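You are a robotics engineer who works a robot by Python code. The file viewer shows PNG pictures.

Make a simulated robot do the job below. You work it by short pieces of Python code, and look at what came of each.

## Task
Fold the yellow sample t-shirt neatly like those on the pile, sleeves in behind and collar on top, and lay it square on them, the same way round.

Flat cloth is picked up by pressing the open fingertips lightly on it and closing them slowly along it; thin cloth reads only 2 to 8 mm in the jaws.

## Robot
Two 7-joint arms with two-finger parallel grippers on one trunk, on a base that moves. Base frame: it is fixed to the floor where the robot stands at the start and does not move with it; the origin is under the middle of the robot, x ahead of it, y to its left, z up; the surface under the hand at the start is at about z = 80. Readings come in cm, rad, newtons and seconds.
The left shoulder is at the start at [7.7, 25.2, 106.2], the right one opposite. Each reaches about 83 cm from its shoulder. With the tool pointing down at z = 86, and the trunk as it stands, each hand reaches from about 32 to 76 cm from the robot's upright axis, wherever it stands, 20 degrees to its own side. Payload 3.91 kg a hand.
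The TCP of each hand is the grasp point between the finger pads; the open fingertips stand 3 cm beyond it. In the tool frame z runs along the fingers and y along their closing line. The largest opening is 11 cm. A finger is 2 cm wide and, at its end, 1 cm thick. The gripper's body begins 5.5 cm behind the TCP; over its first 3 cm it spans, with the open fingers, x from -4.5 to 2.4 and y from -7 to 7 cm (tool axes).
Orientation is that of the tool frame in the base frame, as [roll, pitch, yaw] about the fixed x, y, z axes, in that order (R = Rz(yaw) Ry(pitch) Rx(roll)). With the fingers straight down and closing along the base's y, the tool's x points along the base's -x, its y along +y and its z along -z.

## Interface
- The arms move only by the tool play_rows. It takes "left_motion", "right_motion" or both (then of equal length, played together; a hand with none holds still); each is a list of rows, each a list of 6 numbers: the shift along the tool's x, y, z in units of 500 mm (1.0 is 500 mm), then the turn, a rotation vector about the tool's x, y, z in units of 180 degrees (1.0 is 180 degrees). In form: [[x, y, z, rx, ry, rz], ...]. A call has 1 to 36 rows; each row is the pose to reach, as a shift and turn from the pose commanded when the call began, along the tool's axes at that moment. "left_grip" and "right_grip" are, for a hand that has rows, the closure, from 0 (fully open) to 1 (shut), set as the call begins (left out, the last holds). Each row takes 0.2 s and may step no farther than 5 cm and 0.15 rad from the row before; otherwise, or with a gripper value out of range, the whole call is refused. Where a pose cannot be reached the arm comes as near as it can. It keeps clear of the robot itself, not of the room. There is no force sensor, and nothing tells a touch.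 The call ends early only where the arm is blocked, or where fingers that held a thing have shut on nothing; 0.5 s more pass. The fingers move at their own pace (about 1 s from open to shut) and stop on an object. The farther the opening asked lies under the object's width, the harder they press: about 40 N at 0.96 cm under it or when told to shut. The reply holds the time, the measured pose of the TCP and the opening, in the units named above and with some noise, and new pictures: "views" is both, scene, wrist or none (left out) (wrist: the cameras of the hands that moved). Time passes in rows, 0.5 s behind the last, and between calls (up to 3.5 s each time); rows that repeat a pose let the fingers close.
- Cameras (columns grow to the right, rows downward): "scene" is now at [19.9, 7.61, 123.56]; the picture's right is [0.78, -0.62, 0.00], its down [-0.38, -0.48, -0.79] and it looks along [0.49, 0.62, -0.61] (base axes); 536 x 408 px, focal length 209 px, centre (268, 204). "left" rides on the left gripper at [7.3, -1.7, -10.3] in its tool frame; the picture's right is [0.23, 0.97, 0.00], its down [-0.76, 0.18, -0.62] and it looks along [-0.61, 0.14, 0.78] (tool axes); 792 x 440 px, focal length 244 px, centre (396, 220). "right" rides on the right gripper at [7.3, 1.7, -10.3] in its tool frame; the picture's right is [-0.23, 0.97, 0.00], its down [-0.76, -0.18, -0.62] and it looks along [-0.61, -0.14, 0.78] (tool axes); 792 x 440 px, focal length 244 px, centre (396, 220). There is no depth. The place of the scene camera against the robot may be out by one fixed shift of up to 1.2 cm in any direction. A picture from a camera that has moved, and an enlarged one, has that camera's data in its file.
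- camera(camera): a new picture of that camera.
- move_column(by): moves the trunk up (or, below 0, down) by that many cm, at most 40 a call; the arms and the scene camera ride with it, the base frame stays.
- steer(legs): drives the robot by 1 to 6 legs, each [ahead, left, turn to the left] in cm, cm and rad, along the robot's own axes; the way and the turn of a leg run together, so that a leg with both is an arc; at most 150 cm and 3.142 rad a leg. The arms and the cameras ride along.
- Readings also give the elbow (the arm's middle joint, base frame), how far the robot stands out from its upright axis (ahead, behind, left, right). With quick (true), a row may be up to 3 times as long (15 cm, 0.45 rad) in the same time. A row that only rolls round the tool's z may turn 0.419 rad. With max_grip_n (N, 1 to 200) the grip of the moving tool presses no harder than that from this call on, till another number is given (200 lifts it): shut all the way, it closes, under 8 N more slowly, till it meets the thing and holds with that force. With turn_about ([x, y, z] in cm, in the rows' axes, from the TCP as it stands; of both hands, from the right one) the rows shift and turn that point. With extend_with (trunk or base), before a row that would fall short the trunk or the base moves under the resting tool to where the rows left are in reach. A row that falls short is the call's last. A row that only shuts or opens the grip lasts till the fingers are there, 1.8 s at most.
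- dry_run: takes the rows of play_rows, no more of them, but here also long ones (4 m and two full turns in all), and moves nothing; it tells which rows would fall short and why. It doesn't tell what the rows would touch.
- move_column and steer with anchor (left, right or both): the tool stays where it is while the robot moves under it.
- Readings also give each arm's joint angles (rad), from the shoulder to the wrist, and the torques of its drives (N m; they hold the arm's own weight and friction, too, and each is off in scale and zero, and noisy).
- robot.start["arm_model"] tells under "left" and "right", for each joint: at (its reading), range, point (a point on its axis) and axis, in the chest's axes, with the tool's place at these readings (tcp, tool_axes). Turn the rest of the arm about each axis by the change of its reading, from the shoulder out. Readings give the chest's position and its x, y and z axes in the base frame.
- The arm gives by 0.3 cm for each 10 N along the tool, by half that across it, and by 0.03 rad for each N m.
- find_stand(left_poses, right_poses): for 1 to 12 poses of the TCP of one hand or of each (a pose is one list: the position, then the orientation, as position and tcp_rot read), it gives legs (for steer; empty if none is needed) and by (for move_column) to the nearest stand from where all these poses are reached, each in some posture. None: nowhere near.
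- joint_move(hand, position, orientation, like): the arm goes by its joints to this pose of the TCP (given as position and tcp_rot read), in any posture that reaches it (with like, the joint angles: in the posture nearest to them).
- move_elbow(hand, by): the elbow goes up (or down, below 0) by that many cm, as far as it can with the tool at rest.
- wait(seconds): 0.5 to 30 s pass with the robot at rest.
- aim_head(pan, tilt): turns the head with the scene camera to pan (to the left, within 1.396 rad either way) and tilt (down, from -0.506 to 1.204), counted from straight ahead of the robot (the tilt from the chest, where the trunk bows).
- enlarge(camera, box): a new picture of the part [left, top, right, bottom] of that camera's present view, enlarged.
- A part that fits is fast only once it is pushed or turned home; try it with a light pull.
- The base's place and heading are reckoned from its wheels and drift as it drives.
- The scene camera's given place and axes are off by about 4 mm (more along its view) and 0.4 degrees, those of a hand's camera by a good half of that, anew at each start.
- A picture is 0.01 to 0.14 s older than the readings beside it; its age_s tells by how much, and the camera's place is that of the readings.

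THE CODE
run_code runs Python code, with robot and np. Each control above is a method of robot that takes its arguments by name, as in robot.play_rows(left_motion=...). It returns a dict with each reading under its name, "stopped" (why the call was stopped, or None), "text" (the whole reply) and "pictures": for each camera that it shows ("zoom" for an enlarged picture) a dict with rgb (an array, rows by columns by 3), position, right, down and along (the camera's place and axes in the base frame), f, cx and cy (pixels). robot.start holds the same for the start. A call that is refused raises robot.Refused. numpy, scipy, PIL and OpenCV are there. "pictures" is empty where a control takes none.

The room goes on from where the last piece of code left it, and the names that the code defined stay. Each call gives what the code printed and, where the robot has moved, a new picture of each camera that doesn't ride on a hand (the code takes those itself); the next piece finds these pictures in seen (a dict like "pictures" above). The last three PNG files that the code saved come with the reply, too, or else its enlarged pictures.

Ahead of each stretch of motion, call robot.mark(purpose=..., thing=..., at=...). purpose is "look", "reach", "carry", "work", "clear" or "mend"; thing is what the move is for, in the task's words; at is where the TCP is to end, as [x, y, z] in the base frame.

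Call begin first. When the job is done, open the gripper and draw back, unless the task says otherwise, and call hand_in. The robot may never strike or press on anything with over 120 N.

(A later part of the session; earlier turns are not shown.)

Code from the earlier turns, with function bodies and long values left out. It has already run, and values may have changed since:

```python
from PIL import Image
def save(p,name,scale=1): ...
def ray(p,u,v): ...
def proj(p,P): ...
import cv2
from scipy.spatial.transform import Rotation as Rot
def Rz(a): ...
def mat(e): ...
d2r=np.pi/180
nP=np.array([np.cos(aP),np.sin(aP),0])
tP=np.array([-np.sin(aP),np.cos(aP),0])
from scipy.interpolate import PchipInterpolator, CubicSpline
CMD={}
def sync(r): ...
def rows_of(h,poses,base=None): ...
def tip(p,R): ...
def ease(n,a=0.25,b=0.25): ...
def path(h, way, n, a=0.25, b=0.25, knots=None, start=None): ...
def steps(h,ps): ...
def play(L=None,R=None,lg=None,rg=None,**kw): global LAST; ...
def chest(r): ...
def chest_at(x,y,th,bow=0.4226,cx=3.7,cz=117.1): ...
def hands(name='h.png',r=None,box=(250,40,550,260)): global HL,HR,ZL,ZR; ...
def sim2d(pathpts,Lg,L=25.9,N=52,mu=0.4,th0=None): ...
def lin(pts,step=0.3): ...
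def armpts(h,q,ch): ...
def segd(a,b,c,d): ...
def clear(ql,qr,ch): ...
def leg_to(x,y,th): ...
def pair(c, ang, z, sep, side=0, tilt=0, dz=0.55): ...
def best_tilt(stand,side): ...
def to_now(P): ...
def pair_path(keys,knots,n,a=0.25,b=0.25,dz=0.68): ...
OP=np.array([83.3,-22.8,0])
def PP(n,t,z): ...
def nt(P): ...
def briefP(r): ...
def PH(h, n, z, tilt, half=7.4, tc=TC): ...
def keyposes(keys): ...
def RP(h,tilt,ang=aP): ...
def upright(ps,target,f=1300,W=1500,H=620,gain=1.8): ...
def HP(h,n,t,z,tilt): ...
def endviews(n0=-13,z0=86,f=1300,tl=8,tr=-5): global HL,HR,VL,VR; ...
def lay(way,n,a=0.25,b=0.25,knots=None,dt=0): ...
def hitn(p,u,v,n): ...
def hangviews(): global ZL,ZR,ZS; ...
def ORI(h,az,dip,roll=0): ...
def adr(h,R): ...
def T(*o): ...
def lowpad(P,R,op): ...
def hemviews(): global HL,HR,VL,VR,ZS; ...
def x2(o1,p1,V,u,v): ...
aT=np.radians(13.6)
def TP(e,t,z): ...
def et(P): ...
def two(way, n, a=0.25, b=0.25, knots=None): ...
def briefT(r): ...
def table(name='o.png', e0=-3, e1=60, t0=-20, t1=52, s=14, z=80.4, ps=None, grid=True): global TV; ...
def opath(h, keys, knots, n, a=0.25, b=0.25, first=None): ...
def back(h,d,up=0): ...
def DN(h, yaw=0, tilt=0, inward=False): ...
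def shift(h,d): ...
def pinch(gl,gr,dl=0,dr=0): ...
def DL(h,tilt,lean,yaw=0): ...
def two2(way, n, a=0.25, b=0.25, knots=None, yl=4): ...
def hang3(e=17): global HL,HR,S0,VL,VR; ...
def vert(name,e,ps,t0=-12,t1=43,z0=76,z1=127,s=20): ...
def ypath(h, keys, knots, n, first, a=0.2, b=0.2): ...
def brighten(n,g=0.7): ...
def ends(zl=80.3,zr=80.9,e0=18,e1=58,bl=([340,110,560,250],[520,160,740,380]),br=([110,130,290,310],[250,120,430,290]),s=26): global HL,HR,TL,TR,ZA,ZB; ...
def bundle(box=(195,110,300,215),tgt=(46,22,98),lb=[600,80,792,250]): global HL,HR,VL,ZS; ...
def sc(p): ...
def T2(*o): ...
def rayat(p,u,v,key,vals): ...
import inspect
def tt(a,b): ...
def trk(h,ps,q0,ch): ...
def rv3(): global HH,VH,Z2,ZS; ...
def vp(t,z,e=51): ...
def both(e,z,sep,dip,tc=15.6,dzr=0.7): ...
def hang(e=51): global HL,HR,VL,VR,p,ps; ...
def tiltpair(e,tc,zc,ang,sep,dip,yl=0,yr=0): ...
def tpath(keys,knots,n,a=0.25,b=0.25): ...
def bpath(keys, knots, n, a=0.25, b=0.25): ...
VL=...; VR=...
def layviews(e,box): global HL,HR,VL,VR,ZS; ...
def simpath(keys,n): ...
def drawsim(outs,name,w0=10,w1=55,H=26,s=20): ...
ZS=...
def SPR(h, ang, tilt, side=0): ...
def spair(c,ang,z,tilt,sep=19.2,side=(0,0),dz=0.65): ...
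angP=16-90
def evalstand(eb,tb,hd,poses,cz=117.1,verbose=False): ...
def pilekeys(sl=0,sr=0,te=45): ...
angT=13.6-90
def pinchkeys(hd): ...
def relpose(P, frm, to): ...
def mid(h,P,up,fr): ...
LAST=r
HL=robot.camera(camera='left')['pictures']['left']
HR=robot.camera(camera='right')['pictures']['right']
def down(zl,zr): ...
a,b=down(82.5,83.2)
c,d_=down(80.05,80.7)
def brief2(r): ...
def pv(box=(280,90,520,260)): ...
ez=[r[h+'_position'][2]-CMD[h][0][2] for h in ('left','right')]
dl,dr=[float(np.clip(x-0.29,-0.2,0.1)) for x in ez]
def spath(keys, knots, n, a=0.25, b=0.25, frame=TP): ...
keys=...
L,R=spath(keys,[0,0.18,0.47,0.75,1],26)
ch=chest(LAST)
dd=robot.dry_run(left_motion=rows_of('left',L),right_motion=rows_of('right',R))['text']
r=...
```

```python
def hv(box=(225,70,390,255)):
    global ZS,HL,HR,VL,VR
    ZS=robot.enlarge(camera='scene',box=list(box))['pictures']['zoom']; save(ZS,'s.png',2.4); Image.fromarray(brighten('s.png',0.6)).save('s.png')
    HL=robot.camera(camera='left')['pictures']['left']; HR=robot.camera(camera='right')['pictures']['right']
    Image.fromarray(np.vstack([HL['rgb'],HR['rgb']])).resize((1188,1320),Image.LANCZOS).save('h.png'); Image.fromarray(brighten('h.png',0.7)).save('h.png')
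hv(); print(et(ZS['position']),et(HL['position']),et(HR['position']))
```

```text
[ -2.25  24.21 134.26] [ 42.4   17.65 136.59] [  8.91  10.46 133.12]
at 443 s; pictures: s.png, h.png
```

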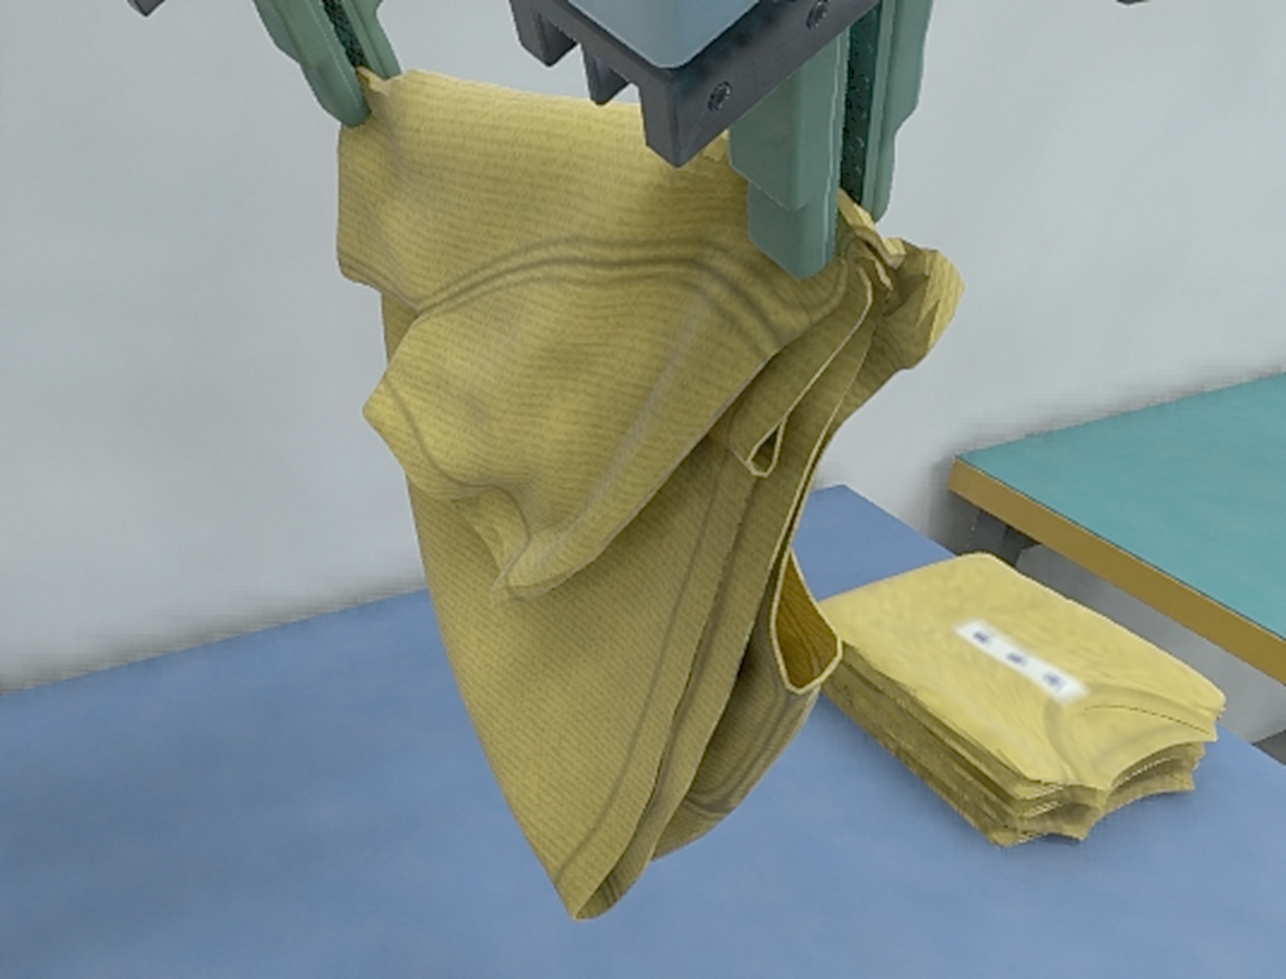

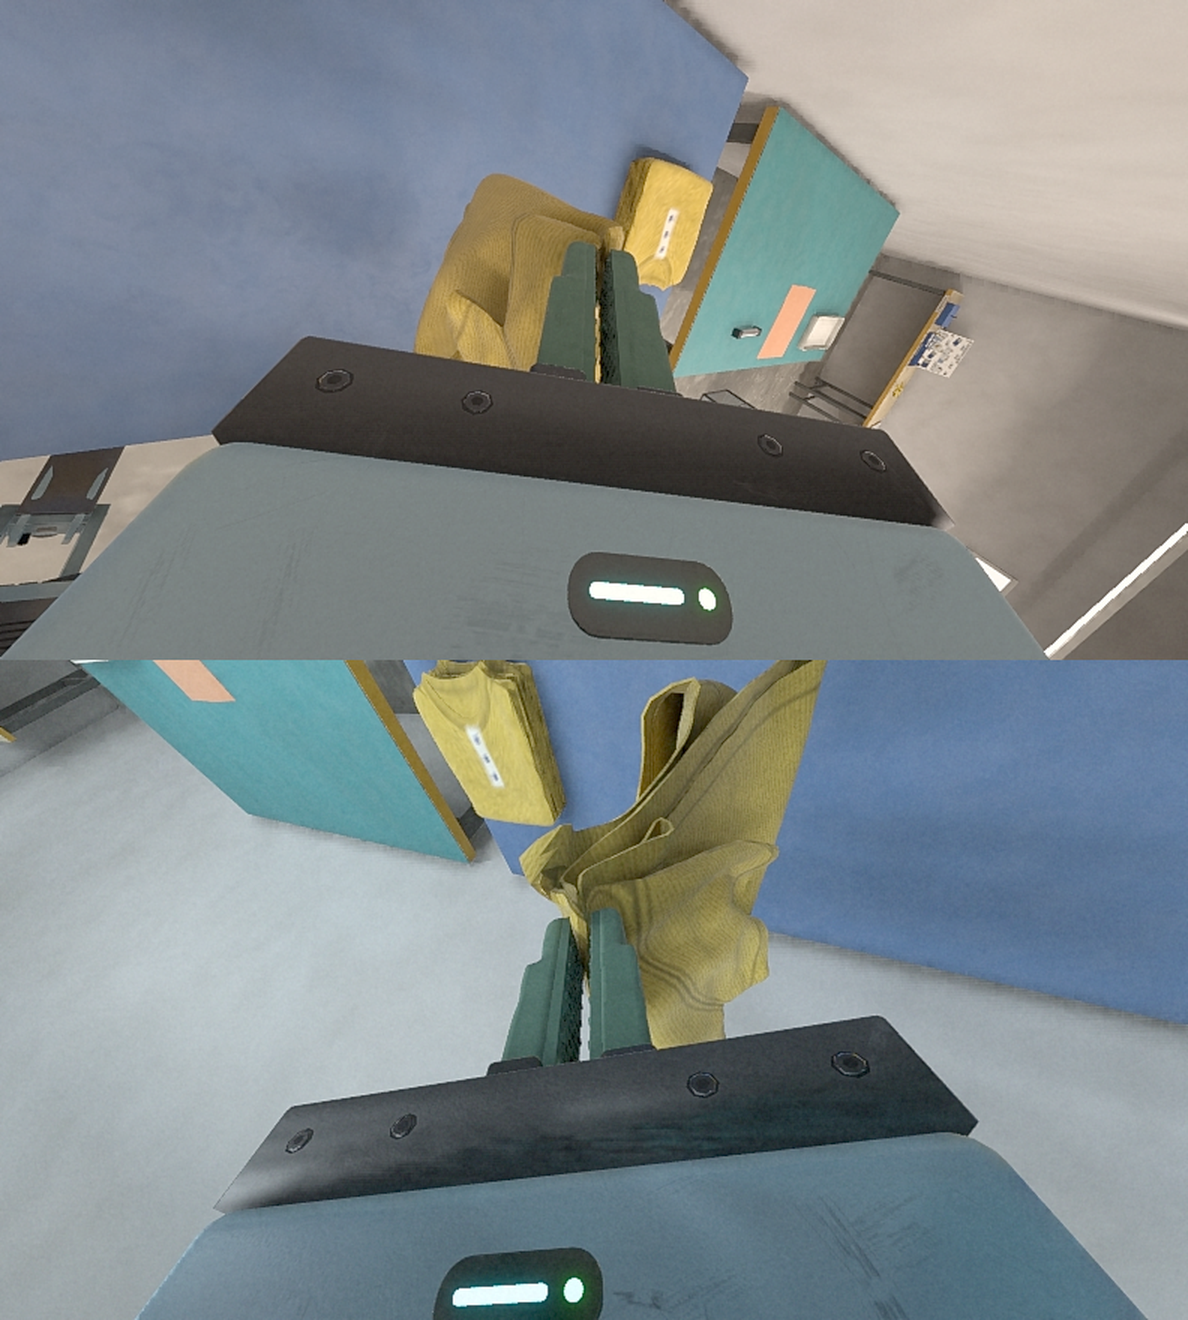

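```python
S=sc(ZS); k=2.4; h=1.5
print('hem far corner',rayat(S,585/k,918/k,'e',[20,22,24]))
print('near sleeve tip',T2((S,505/k,598/k),(HR,777/h,(852-660)/h)))
print('near sleeve underarm',T2((S,363/k,410/k),(HR,768/h,(980-660)/h)),T2((S,363/k,410/k),(HL,455/h,292/h)))
print('near hem corner',T2((S,762/k,475/k),(HR,668/h,(820-660)/h)))
print('far collar tip',T2((S,795/k,692/k),(HR,694/h,(682-660)/h)))
print('near collar tip',T2((S,962/k,285/k),(HR,520/h,(857-660)/h)))
print('crease flap corner',T2((S,342/k,272/k),(HL,514/h,218/h)))
print('crease bottom',rayat(HL,490/h,175/h,'e',[38,40,42]))
print('far armhole',rayat(S,705/k,815/k,'e',[21,23,25]))
for P in (TP(31,6,89),TP(36,7,93),TP(41,8,99.5)): print(proj(S,P)*k,proj(HL,P)*h)
```

```text
hem far corner [array([ 20.  ,   8.88, 102.59]), array([22.  ,  7.4 , 99.71]), array([24.  ,  5.92, 96.84])]
near sleeve tip (array([ 26.58,   9.25, 112.52]), [[-1.7, -1.7], [-0.4, -2.1]])
near sleeve underarm (array([ 34.02,  11.32, 116.87]), [[-2.1, -3.8], [0.0, -3.2]]) (array([ 35.06,  10.58, 116.05]), [[1.5, -0.8], [-1.8, -0.7]])
near hem corner (array([ 20.29,   4.71, 118.96]), [[-0.8, -0.6], [-0.4, -1.0]])
far collar tip (array([ 17.83,   3.74, 112.62]), [[1.4, 0.6], [0.7, 1.5]])
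near collar tip (array([ 19.86,  -0.69, 123.45]), [[1.7, 0.6], [1.0, 1.4]])
crease flap corner (array([ 40.27,   9.33, 119.34]), [[0.4, -0.3], [-0.5, -0.3]])
crease bottom [array([ 38.  , -42.07, -14.48]), array([ 40.  , -14.93,  54.17]), array([ 42.  ,  12.21, 122.83])]
far armhole [array([ 21.  ,   3.36, 104.54]), array([ 23.  ,   1.45, 101.97]), array([25.  , -0.46, 99.4 ])]
[499.95300728 923.0621293 ] [419.24748097 245.41008724]
[441.10367295 810.5764687 ] [423.18887166 208.55875978]
[382.22306892 662.41674443] [435.46692336 163.75688765]
at 443 s; pictures: none, as the robot has not moved
```

```python
a=robot.enlarge(camera='right',box=[330,0,570,170])['pictures']['zoom']; V2=upright([HR,a],TP(24,4,108),f=1000,W=900,H=1000,gain=1.5)
b=robot.enlarge(camera='left',box=[265,100,445,250])['pictures']['zoom']; V1=upright([HL,b],TP(36,7,108),f=1300,W=800,H=1000,gain=1.8)
Image.fromarray(np.hstack([V1['rgb'],V2['rgb']])).save('h.png')
z=robot.enlarge(camera='scene',box=[275,175,355,250])['pictures']['zoom']; save(z,'s.png',2); Image.fromarray(brighten('s.png',0.55)).save('s.png')
```

```text
at 443 s; pictures: h.png, s.png
```

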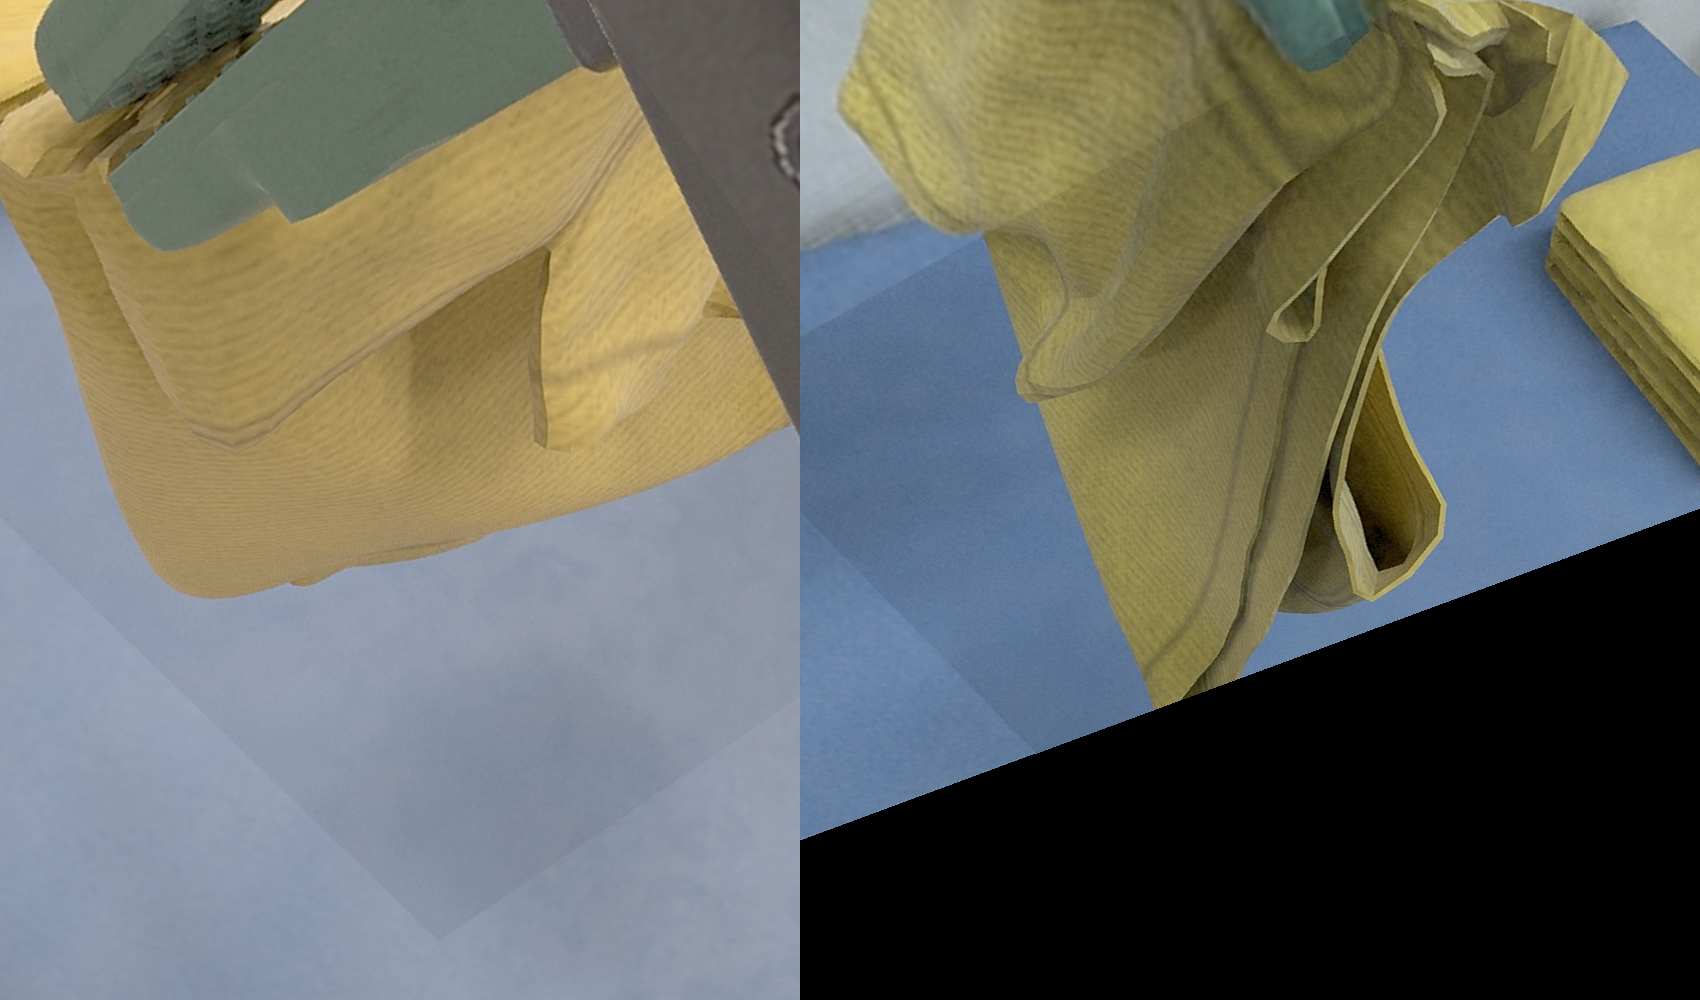

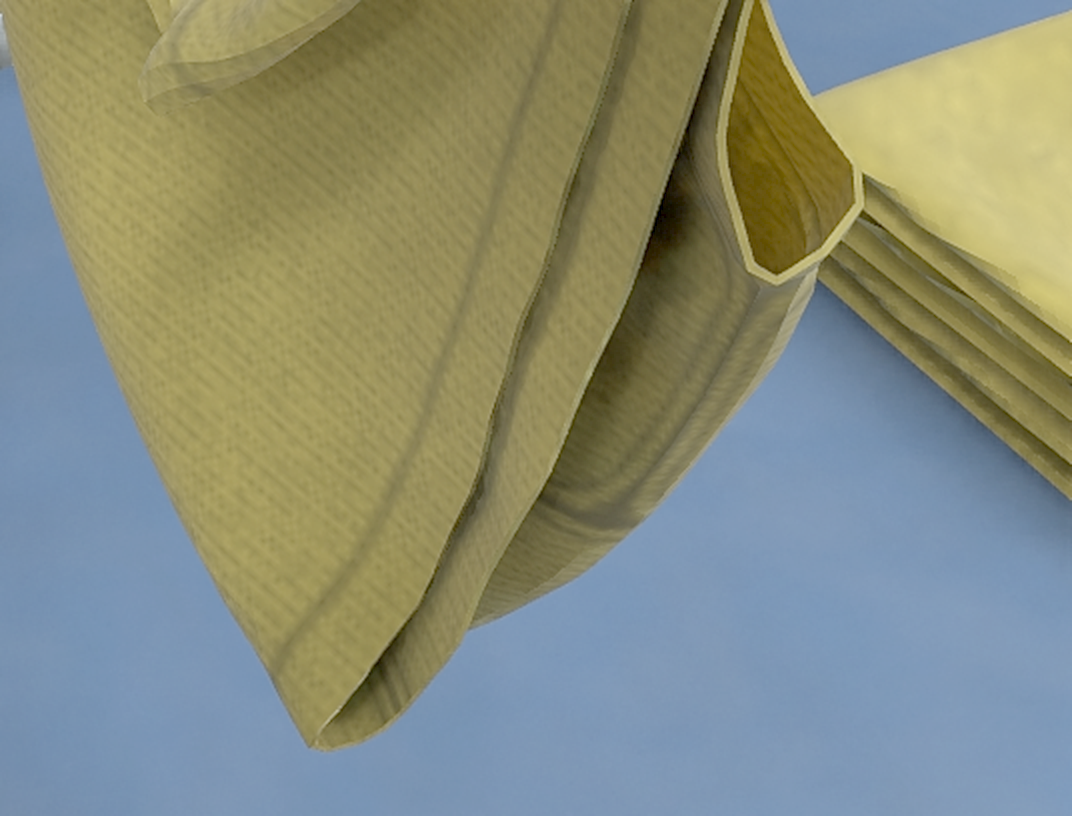

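```python
outs=[]
P1=[(-9.5,26,33),(-4,23,30),(1.5,19,25),(4,16.5,22)]
P2=[(4,16.5,22),(0.5,17,26),(-5,13.3,34),(-11,7.3,42),(-16.8,1.8,48)]
for Lg in (1.8,2.6,3.4):
    o,th=sim2d(simpath(P1,22),Lg,L=25,N=50,mu=0.7)
    o2,th2=sim2d(simpath(P2,34),Lg,L=25,N=50,mu=0.7,th0=th)
    print(Lg,[float(P[-1][0].round(1)) for P in o][::3],[float(P[-1][0].round(1)) for P in o2][::3],'fold',o2[-1][:,0].max().round(1))
    outs.append(o[::4]+o2[::3]+[o2[-1]])
drawsim(outs,'sim.png',w0=-22,w1=13,H=27,s=16)
```

```text
1.8 [-9.3, -7.9, -7.9, -7.9, -7.9, -7.9, -7.9, -7.9] [-7.9, -7.9, -7.9, -7.9, -7.9, -7.9, -7.9, -7.9, -7.9, -7.9, -7.9, -7.9] fold -0.6
2.6 [-9.1, -7.7, -7.7, -7.7, -7.7, -7.7, -7.7, -7.7] [-7.7, -7.7, -7.7, -7.7, -7.7, -7.7, -7.7, -7.7, -7.7, -7.7, -7.7, -7.7] fold -0.8
3.4 [-8.9, -7.5, -7.5, -7.5, -7.5, -7.5, -7.5, -7.5] [-7.5, -7.5, -7.5, -7.5, -7.5, -7.5, -7.5, -7.5, -7.5, -7.5, -7.5, -7.5] fold -1.0
at 443 s; pictures: sim.png
```

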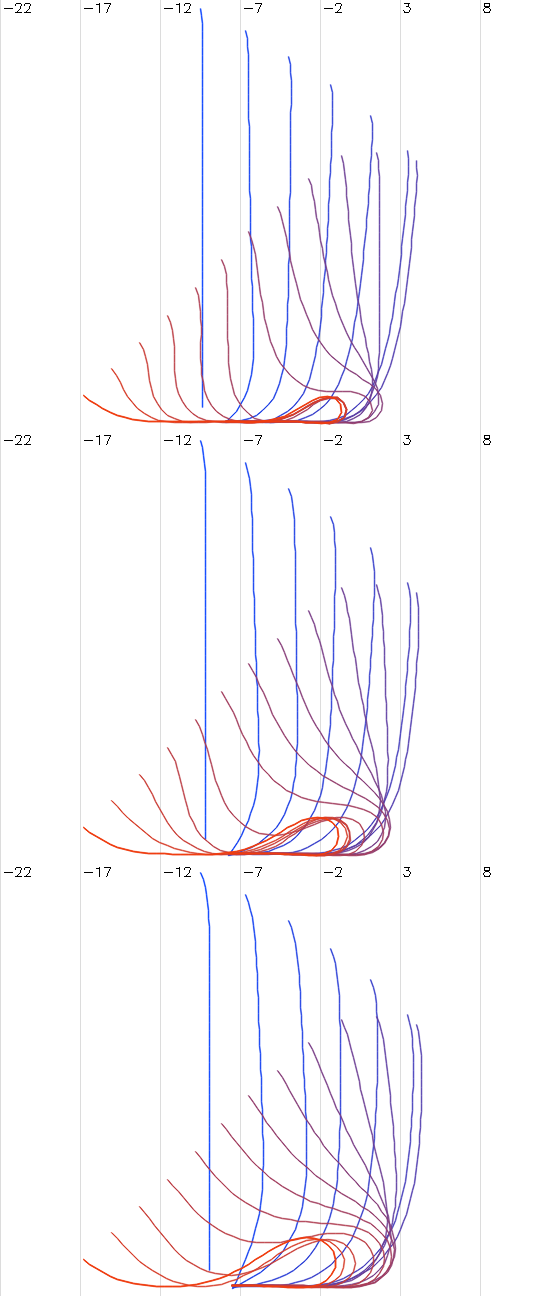

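```python
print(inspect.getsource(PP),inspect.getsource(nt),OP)
def pileview(name,ps,z,n0=-20,n1=17,t0=-17,t1=20,s=24,g=0.8):
    W=int((t1-t0)*s);H=int((n1-n0)*s); tt_,nn=np.meshgrid(t1-(np.arange(W)+.5)/s,n1-(np.arange(H)+.5)/s)
    P=PP(0,0,z)+nn[...,None]*nP+tt_[...,None]*tP; im=np.zeros((H,W,3),np.uint8)
    for p in ps:
        D=P-np.array(p['position']); zz=np.maximum(D@np.array(p['along']),1e-3); u=p['cx']+p['f']*(D@np.array(p['right']))/zz-.5; v=p['cy']+p['f']*(D@np.array(p['down']))/zz-.5
        m=(u>0)&(v>0)&(u<p['rgb'].shape[1]-1)&(v<p['rgb'].shape[0]-1); w=cv2.remap(np.ascontiguousarray(p['rgb']),u.astype(np.float32),v.astype(np.float32),cv2.INTER_CUBIC); im[m]=w[m]
    im=(255*(im/255.)**g).astype(np.uint8); o=im.copy()
    for n in range(int(np.ceil(n0/5))*5,int(n1)+1,5): y=int((n1-n)*s); cv2.line(o,(0,y),(W,y),(255,255,255),1); cv2.putText(im,str(n),(2,y-3),0,0.5,(255,255,255),1)
    for t in range(int(np.ceil(t0/5))*5,int(t1)+1,5): x=int((t1-t)*s); cv2.line(o,(x,0),(x,H),(255,255,255),1); cv2.putText(im,str(t),(x+2,14),0,0.5,(255,255,255),1)
    im=cv2.addWeighted(im,0.78,o,0.22,0)
    if name: Image.fromarray(im).save(name)
    return im
a=robot.enlarge(camera='left',box=[395,95,505,200])['pictures']['zoom']; b=robot.enlarge(camera='right',box=[260,0,400,120])['pictures']['zoom']
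Image.fromarray(np.hstack([pileview(None,[HL,a],85.5,s=20),pileview(None,[HR,b],86.1,s=20)])).save('o.png')
def pilekeys(sl,sr):
    ks=[(11.5,123,33),(0.6,112,30),(-4.9,109,28),(-12.6,102.7,20),(-3,99.4,32),(3.4,93.3,40),(9.2,87.8,45)]
    return [spair(PP(-0.8,t,0),angP,z,ti,side=(sl,sr)) for t,z,ti in ks]
for sl,sr in ((10,15),(15,20)):
    PK=pilekeys(sl,sr); res=[]
    for eb in (-10,-7):
      for hd in (-30,-37,-44):
        for tb in (-19,-15,-11,-7):
            res.append((evalstand(eb,tb,hd,PK),eb,tb,hd))
    res.sort(key=lambda x:(round(x[0][0],1),-x[0][1])); print(sl,sr,*res[:6],sep='\n')
```

```text
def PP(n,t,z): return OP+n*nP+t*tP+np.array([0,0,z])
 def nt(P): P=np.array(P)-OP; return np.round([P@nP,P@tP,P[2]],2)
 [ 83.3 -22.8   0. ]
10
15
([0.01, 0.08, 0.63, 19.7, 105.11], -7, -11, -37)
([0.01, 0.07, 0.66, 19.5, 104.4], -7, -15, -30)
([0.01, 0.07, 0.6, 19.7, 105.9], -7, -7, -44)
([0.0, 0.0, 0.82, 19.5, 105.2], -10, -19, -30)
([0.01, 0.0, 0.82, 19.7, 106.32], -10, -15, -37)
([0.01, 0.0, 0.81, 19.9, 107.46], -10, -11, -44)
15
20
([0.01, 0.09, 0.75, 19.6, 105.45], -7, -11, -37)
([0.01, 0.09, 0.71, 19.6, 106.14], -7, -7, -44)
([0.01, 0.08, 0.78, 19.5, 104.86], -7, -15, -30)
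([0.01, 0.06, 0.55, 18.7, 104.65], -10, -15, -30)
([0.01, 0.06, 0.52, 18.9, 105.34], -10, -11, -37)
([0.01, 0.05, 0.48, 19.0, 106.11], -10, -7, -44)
at 443 s; pictures: o.png
```

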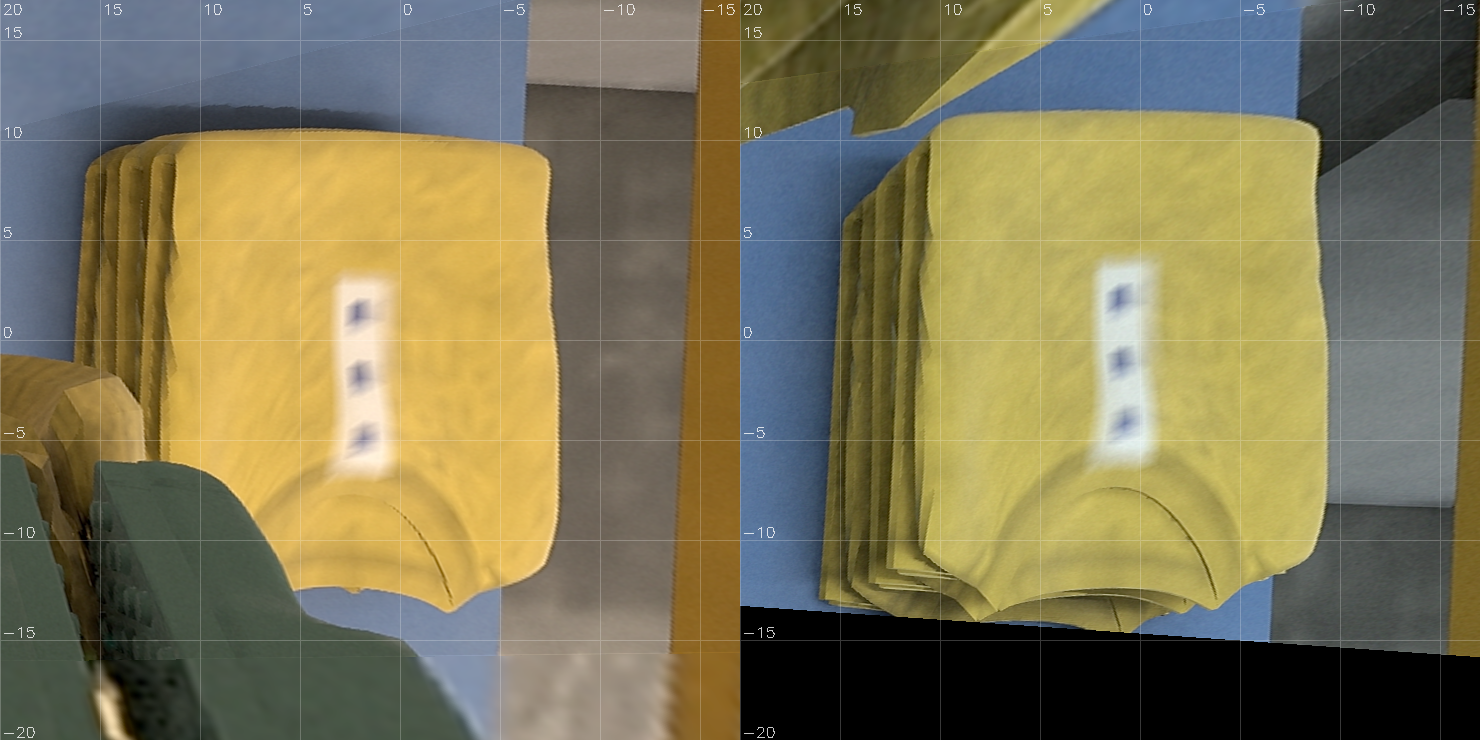

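```python
PK=pilekeys(14,19)
def pose6(P): return [float(x) for x in np.r_[P[0],Rot.from_matrix(P[1]).as_euler('xyz')]]
fs=robot.find_stand(left_poses=[pose6(P[0]) for P in PK],right_poses=[pose6(P[1]) for P in PK]); print(fs['text'])
print(robot.start['text'][:1500] if 'text' in robot.start else robot.start.keys())
a=robot.enlarge(camera='left',box=[0,270,200,440])['pictures']['zoom']; save(a,'a.png',1.5); Image.fromarray(brighten('a.png',0.6)).save('a.png')
```

```text
legs: None
by: None
time_s: 0.0
left_position: [37.89, 44.91, 106.41]
left_tcp_rot: [3.138, -0.009, 3.14]
left_opening: 11.0
left_joint angles: [0.66, 2.018, 0.188, 1.95, 2.094, -1.665, 0.421]
left_joint torques: [5.09, 16.8, 5.24, -4.49, 0.01, -0.27, 0.29]
left_elbow: [9.2, 54.99, 121.3]
right_position: [36.03, 5.34, 109.05]
right_tcp_rot: [-3.141, 0.007, -3.135]
right_opening: 11.0
right_joint angles: [2.525, 0.059, -1.29, 1.693, -1.141, 1.803, -1.408]
right_joint torques: [14.2, 0.93, 8.83, -3.9, 0.09, -0.05, -0.2]
right_elbow: [38.21, -24.31, 119.69]
trunk travel left (down, up): [-32.5, 18.9]
robot x, y, heading: [0.27, 0.07, -0.0]
stands out: [45.0, 31.0, 63.0, 32.0]
chest position: [6.01, 0.01, 107.29]
chest axes: [[0.8457, 0.0, -0.5337], [0.0, 1.0, 0.0], [0.5337, 0.0, 0.8457]]
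head pan, tilt: [0.901, 0.656]
at 443 s; pictures: scene, a.png
```

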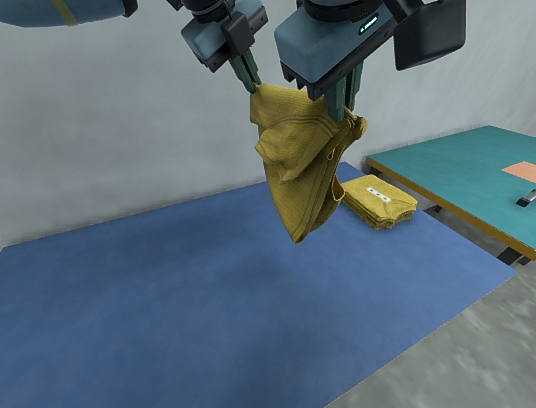

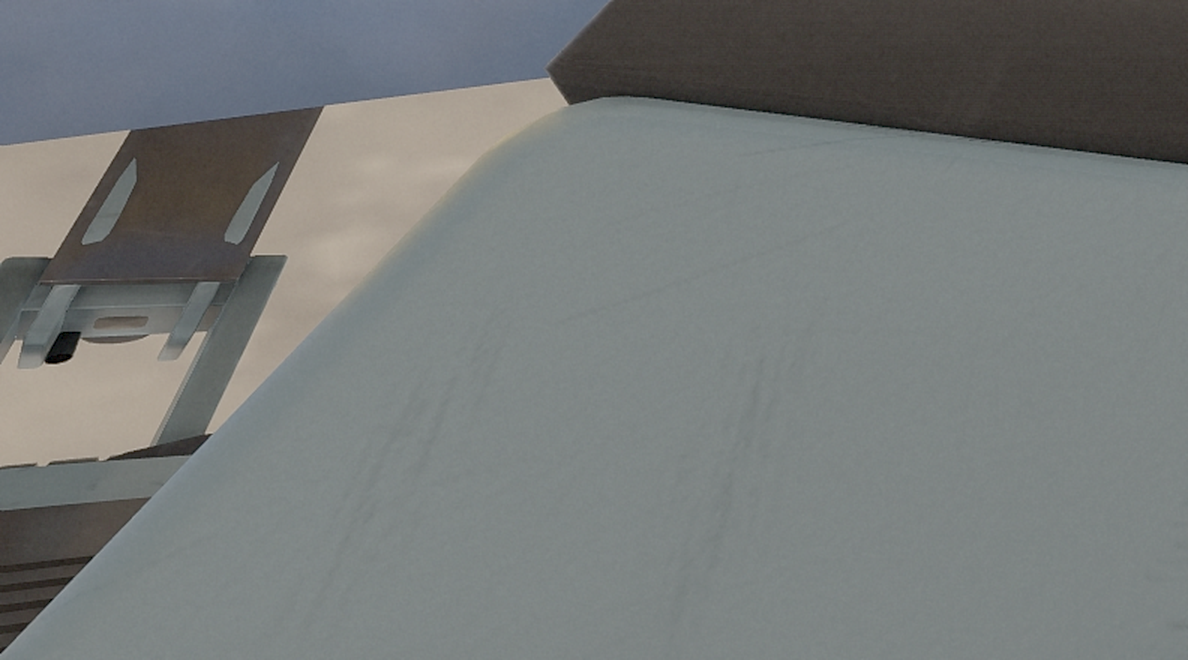

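```python
x0,y0,th0=LAST['robot x, y, heading']; Q=Rz(th0)
def sym(p,a,b,k=1.5):
    o,d1=ray(p,a[0]/k,a[1]/k); _,d2=ray(p,b[0]/k,b[1]/k); o=Q.T@(o-np.array([x0,y0,0])); d1=Q.T@d1; d2=Q.T@d2; M=np.diag([1,-1,1.])
    s,*_=np.linalg.lstsq(np.c_[d1,-M@d2],M@o-o,rcond=None); return (o+s[0]*d1).round(1),(o+s[1]*d2).round(1)
print('plate top',sym(a,(42,283),(238,280)))
print('slot top',sym(a,(92,243),(233,243)))
print('slot low',sym(a,(135,158),(277,162)))
print('brackets',sym(a,(30,365),(170,358)))
o,d=ray(a,285/1.5,257/1.5); o=Q.T@(o-np.array([x0,y0,0])); d=Q.T@d
for yy in (-11,-13,-15): print('side arm end',(o+d*(yy-o[1])/d[1]).round(1))
print(LAST['stands out'])
b=robot.enlarge(camera='left',box=[0,250,160,440])['pictures']['zoom']; V=upright([HL,b],np.array([x0,y0,92.]),f=900,W=900,H=900,gain=1.8); save(V,'a.png')
```

```text
plate top (array([-376.8,   21.1, -312.4]), array([-375.6,  -21. , -313.6]))
slot top (array([-393.9,   16.5, -349.1]), array([-392.9,  -16.4, -350.1]))
slot low (array([-442. ,   20.3, -450.4]), array([-440.1,  -20. , -452. ]))
brackets (array([-348.5,   12.9, -251.9]), array([-347.8,  -12.9, -252.6]))
side arm end [-181.9  -11.  -121.3]
side arm end [-202.5  -13.  -143. ]
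side arm end [-223.   -15.  -164.6]
[66.0, 28.0, 39.0, 38.0]
at 443 s; pictures: a.png
```

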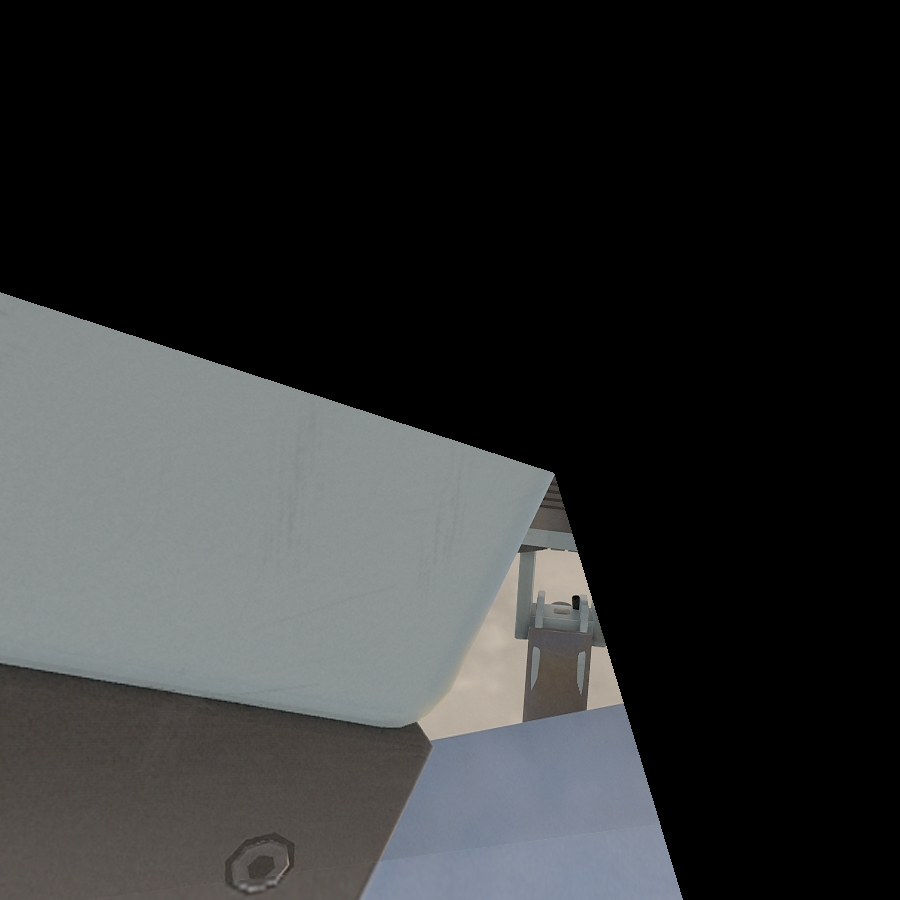

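```python
_chest_at=chest_at
def chest_hi(x,y,th,cz=None): return _chest_at(x,y,th,bow=0.335,cx=2.3,cz=123.0)
chest_at=chest_hi
for sl,sr in ((14,19),(18,24)):
    PK=pilekeys(sl,sr); res=[]
    for eb in (-9,-7):
      for hd in (-36,-42,-48):
        for tb in (-12,-9,-6,-3):
            v=np.array([1.5-eb,-48.4-tb]); c,s=np.cos(hd*d2r),np.sin(hd*d2r)
            res.append((evalstand(eb,tb,hd,PK),eb,tb,hd,'leg',round(float(c*v[0]+s*v[1])),round(float(-s*v[0]+c*v[1]))))
    res.sort(key=lambda x:(round(x[0][0],1),-x[0][1])); print(sl,sr,*res[:8],sep='\n')
chest_at=_chest_at
```

```text
14
19
([0.01, 0.05, 0.67, 19.5, 109.11], -7, -12, -36, 'leg', 28, -24)
([0.01, 0.04, 0.68, 19.7, 109.66], -7, -9, -42, 'leg', 33, -24)
([0.01, 0.03, 0.49, 18.9, 109.04], -9, -12, -36, 'leg', 30, -23)
([0.01, 0.02, 0.68, 19.7, 110.37], -7, -6, -48, 'leg', 37, -22)
([0.01, 0.01, 0.52, 19.2, 109.67], -9, -9, -42, 'leg', 34, -22)
([0.0, 0.0, 0.84, 19.7, 110.85], -9, -12, -42, 'leg', 32, -20)
([0.03, 0.0, 1.06, 19.9, 107.06], -9, -12, -48, 'leg', 34, -17)
([0.01, 0.0, 0.85, 19.8, 111.69], -9, -9, -48, 'leg', 36, -19)
18
24
([0.01, 0.07, 0.75, 19.6, 109.19], -7, -12, -36, 'leg', 28, -24)
([0.01, 0.06, 0.75, 19.6, 109.7], -7, -9, -42, 'leg', 33, -24)
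([0.01, 0.05, 0.61, 19.3, 109.21], -9, -12, -36, 'leg', 30, -23)
([0.01, 0.05, 0.76, 19.6, 110.37], -7, -6, -48, 'leg', 37, -22)
([0.01, 0.03, 0.63, 19.4, 109.75], -9, -9, -42, 'leg', 34, -22)
([0.01, 0.02, 0.64, 19.5, 110.45], -9, -6, -48, 'leg', 39, -21)
([0.0, 0.0, 0.9, 19.6, 110.81], -9, -12, -42, 'leg', 32, -20)
([0.01, 0.0, 1.11, 19.6, 109.69], -9, -12, -48, 'leg', 34, -17)
at 443 s; pictures: none, as the robot has not moved
```

```python
now=np.array(LAST['robot x, y, heading'])
def sweepkeys(sl,sr,nc=-0.8):
    ks=[(11.5,123,33),(0.6,112,30),(-4.9,109,28),(-10.4,105,23),(-12.6,102.7,20),(-8.9,103.2,25),(-3,99.4,32),(3.4,93.3,40),(9.2,87.8,45),(12,91,45),(13,96,40)]
    return [(nc,t,z,angP,ti,19.3,sl,sr,0.7) for t,z,ti in ks]
def trystand(eb,tb,hd,sl=15,sr=20):
    b=TP(eb,tb,0); S_=np.array([b[0],b[1],aT+hd*d2r]); K=sweepkeys(sl,sr)
    L,R=spath(K,np.linspace(0,1,len(K)),22,0,0,frame=PP)
    P0=spair(PP(K[0][0],K[0][1],0),angP,K[0][2],K[0][4],19.3,(sl,sr),0.7)
    L=[relpose(P,S_,now) for P in [P0[0]]+L]; R=[relpose(P,S_,now) for P in [P0[1]]+R]
    L=path('left',[(tip(*L[0]),L[0][1])],5,0,0)[:-1]+L; R=path('right',[(tip(*R[0]),R[0][1])],5,0,0)[:-1]+R
    return robot.dry_run(left_motion=rows_of('left',L),right_motion=rows_of('right',R))['text']
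for st in ((-8,-9,-42),(-8,-6,-46),(-10,-9,-40),(-8,-4,-48)):
    print(st,trystand(*st)[:700],'\n')
```

```text
(-8, -9, -42) every row is in reach 

(-8, -6, -46) every row is in reach 

(-10, -9, -40) every row is in reach 

(-8, -4, -48) every row is in reach
at 443 s; pictures: scene
```

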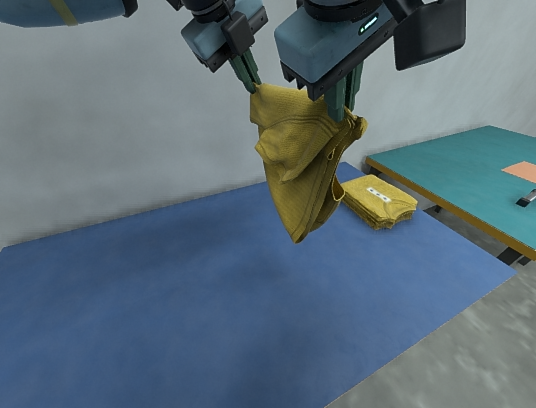

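```python
for st in ((-12,-9,-42),(-12,-6,-45),(-14,-10,-41),(-12,-12,-40),(-12,-4,-42)):
    v=np.array([1.5-st[0],-48.4-st[1]]); c,s=np.cos(st[2]*d2r),np.sin(st[2]*d2r)
    print(st,'leg',round(float(c*v[0]+s*v[1])),round(float(-s*v[0]+c*v[1])),trystand(*st)[:500],'\n')
```

```text
(-12, -9, -42) leg 36 -20 right hand would fall short: row 1 (row 1: the arm would meet the robot's body; short by 1.4 cm and 0.017 rad; no clear posture reaches the last pose from here; it does with the base 0.0 cm ahead and 10.0 to the left; it does with the tool turned by [0.209, 0.14, 0.087] rad about the base axes; with extend_with the robot looks for a place from which the rows are in reach) 

(-12, -6, -45) leg 40 -20 right hand would fall short: row 1 (row 1: the arm would meet the robot's body; short by 1.3 cm and 0.017 rad; the last pose is in reach with the trunk moved by 5.0 cm; with extend_with the robot looks for a place from which the rows are in reach) 

(-14, -10, -41) leg 37 -19 right hand would fall short: row 1 (row 1: the arm would meet the robot's body; short by 3.3 cm and 0.017 rad; no clear posture reaches the last pose from here; it does with the base 0.0 cm ahead and 10.0 to the left; it does with the tool turned by [0.192, -0.052, 0.157] rad about the base axes; with extend_with the robot looks for a place from which the rows are in reach) 

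(-12, -12, -40) leg 34 -19 right hand would fall short: row 1 (row 1: the arm would meet the robot's body; short by 2.5 cm and 0.017 rad; no clear posture reaches the last pose from here; it does with the base 0.0 cm ahead and 10.0 to the left; it does with the tool turned by [0.209, 0.122, 0.087] rad about the base axes; with extend_with the robot looks for a place from which the rows are in reach) 

(-12, -4, -42) leg 40 -24 every row is in reach
at 443 s; pictures: scene
```

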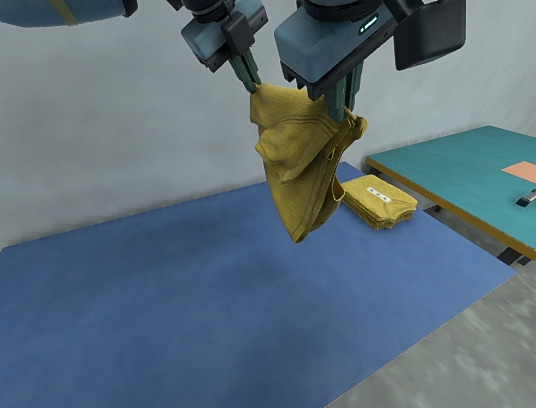

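```python
print(trystand(-11,-6,-41)[:300])
b=TP(-11,-6,0); ST=np.array([b[0],b[1],aT-41*d2r])
P0=spair(PP(-0.8,11.0,0),angP,125.0,33,19.3,(15,20),0.7); H=[relpose(P,ST,now) for P in P0]
L=path('left',[(tip(*H[0]),H[0][1])],8); R=path('right',[(tip(*H[1]),H[1][1])],8)
print(steps('left',L),steps('right',R),[float(round(np.linalg.norm(tip(*a)-tip(*b_)),2)) for a,b_ in zip(L,R)],leg_to(*ST))
dd=robot.dry_run(left_motion=rows_of('left',L),right_motion=rows_of('right',R))['text']; print(dd)
if 'every row is in reach' in dd:
    robot.mark(purpose='carry',thing='yellow sample t-shirt to the pile',at=[float(x) for x in P0[0][0]])
    r=play(L,R)
    r=robot.steer(legs=[leg_to(*ST)]); LAST=r; sync(r); print(r['stopped'],r['robot x, y, heading'],ST)
    def briefP2(r):
        print('t',r['time_s'],r['stopped'])
        for h in ('left','right'):
            p=np.array(r[h+'_position']);R=mat(r[h+'_tcp_rot']); print(h,nt(tip(p,R)),'err',np.round(p-CMD[h][0],2),'open',r[h+'_opening'],r[h+'_joint angles'],'elbow',et(r[h+'_elbow']))
    briefP2(r)
```

```text
every row is in reach
(np.float64(2.8), 0.017) (np.float64(2.53), 0.017) [19.31, 19.3, 19.29, 19.29, 19.29, 19.3, 19.31, 19.31] [28.81843907347035, -27.460149811651043, -0.2812202150464463]
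every row is in reach
None [24.22, -0.13, -0.494] [24.44632839 -0.25889792 -0.47822022]
t 448.7 None
left [  8.41  10.67 124.98] err [0. 0. 0.] open 0.45 [2.599, 0.735, -1.676, 1.485, 1.787, -1.316, -1.672] elbow [ 39.75   9.65 131.4 ]
right [-10.82  10.89 125.64] err [0. 0. 0.] open 0.64 [2.731, -0.133, -1.567, 1.318, 1.651, -1.785, 0.724] elbow [ -0.69 -38.87 138.4 ]
at 449 s; pictures: scene
```

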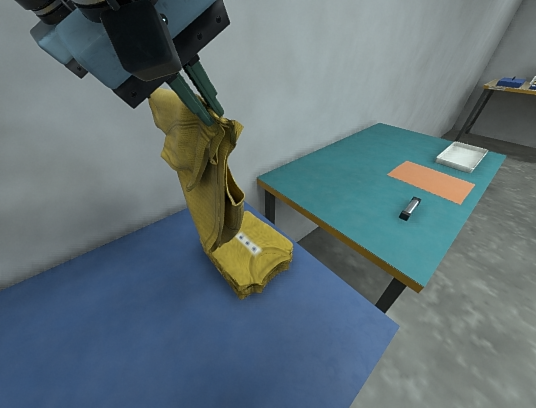

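```python
hv((150,80,310,305))
a=[robot.enlarge(camera='left',box=b_)['pictures']['zoom'] for b_ in ([270,100,460,260],)]; b=[robot.enlarge(camera='right',box=b_)['pictures']['zoom'] for b_ in ([380,0,600,160],)]
z=robot.enlarge(camera='scene',box=[195,195,305,305])['pictures']['zoom']
Image.fromarray(np.hstack([pileview(None,[HL]+a,85.5,s=15),pileview(None,[HR]+b,86.1,s=15),pileview(None,[sc(z)],85.8,s=15)])).save('o.png')
print(nt(ZS['position']),nt(HL['position']),nt(HR['position']))
```

```text
[-36.23  24.34 134.28] [ 12.96  19.41 136.79] [-21.14  19.76 132.77]
at 451 s; pictures: s.png, h.png, o.png
```

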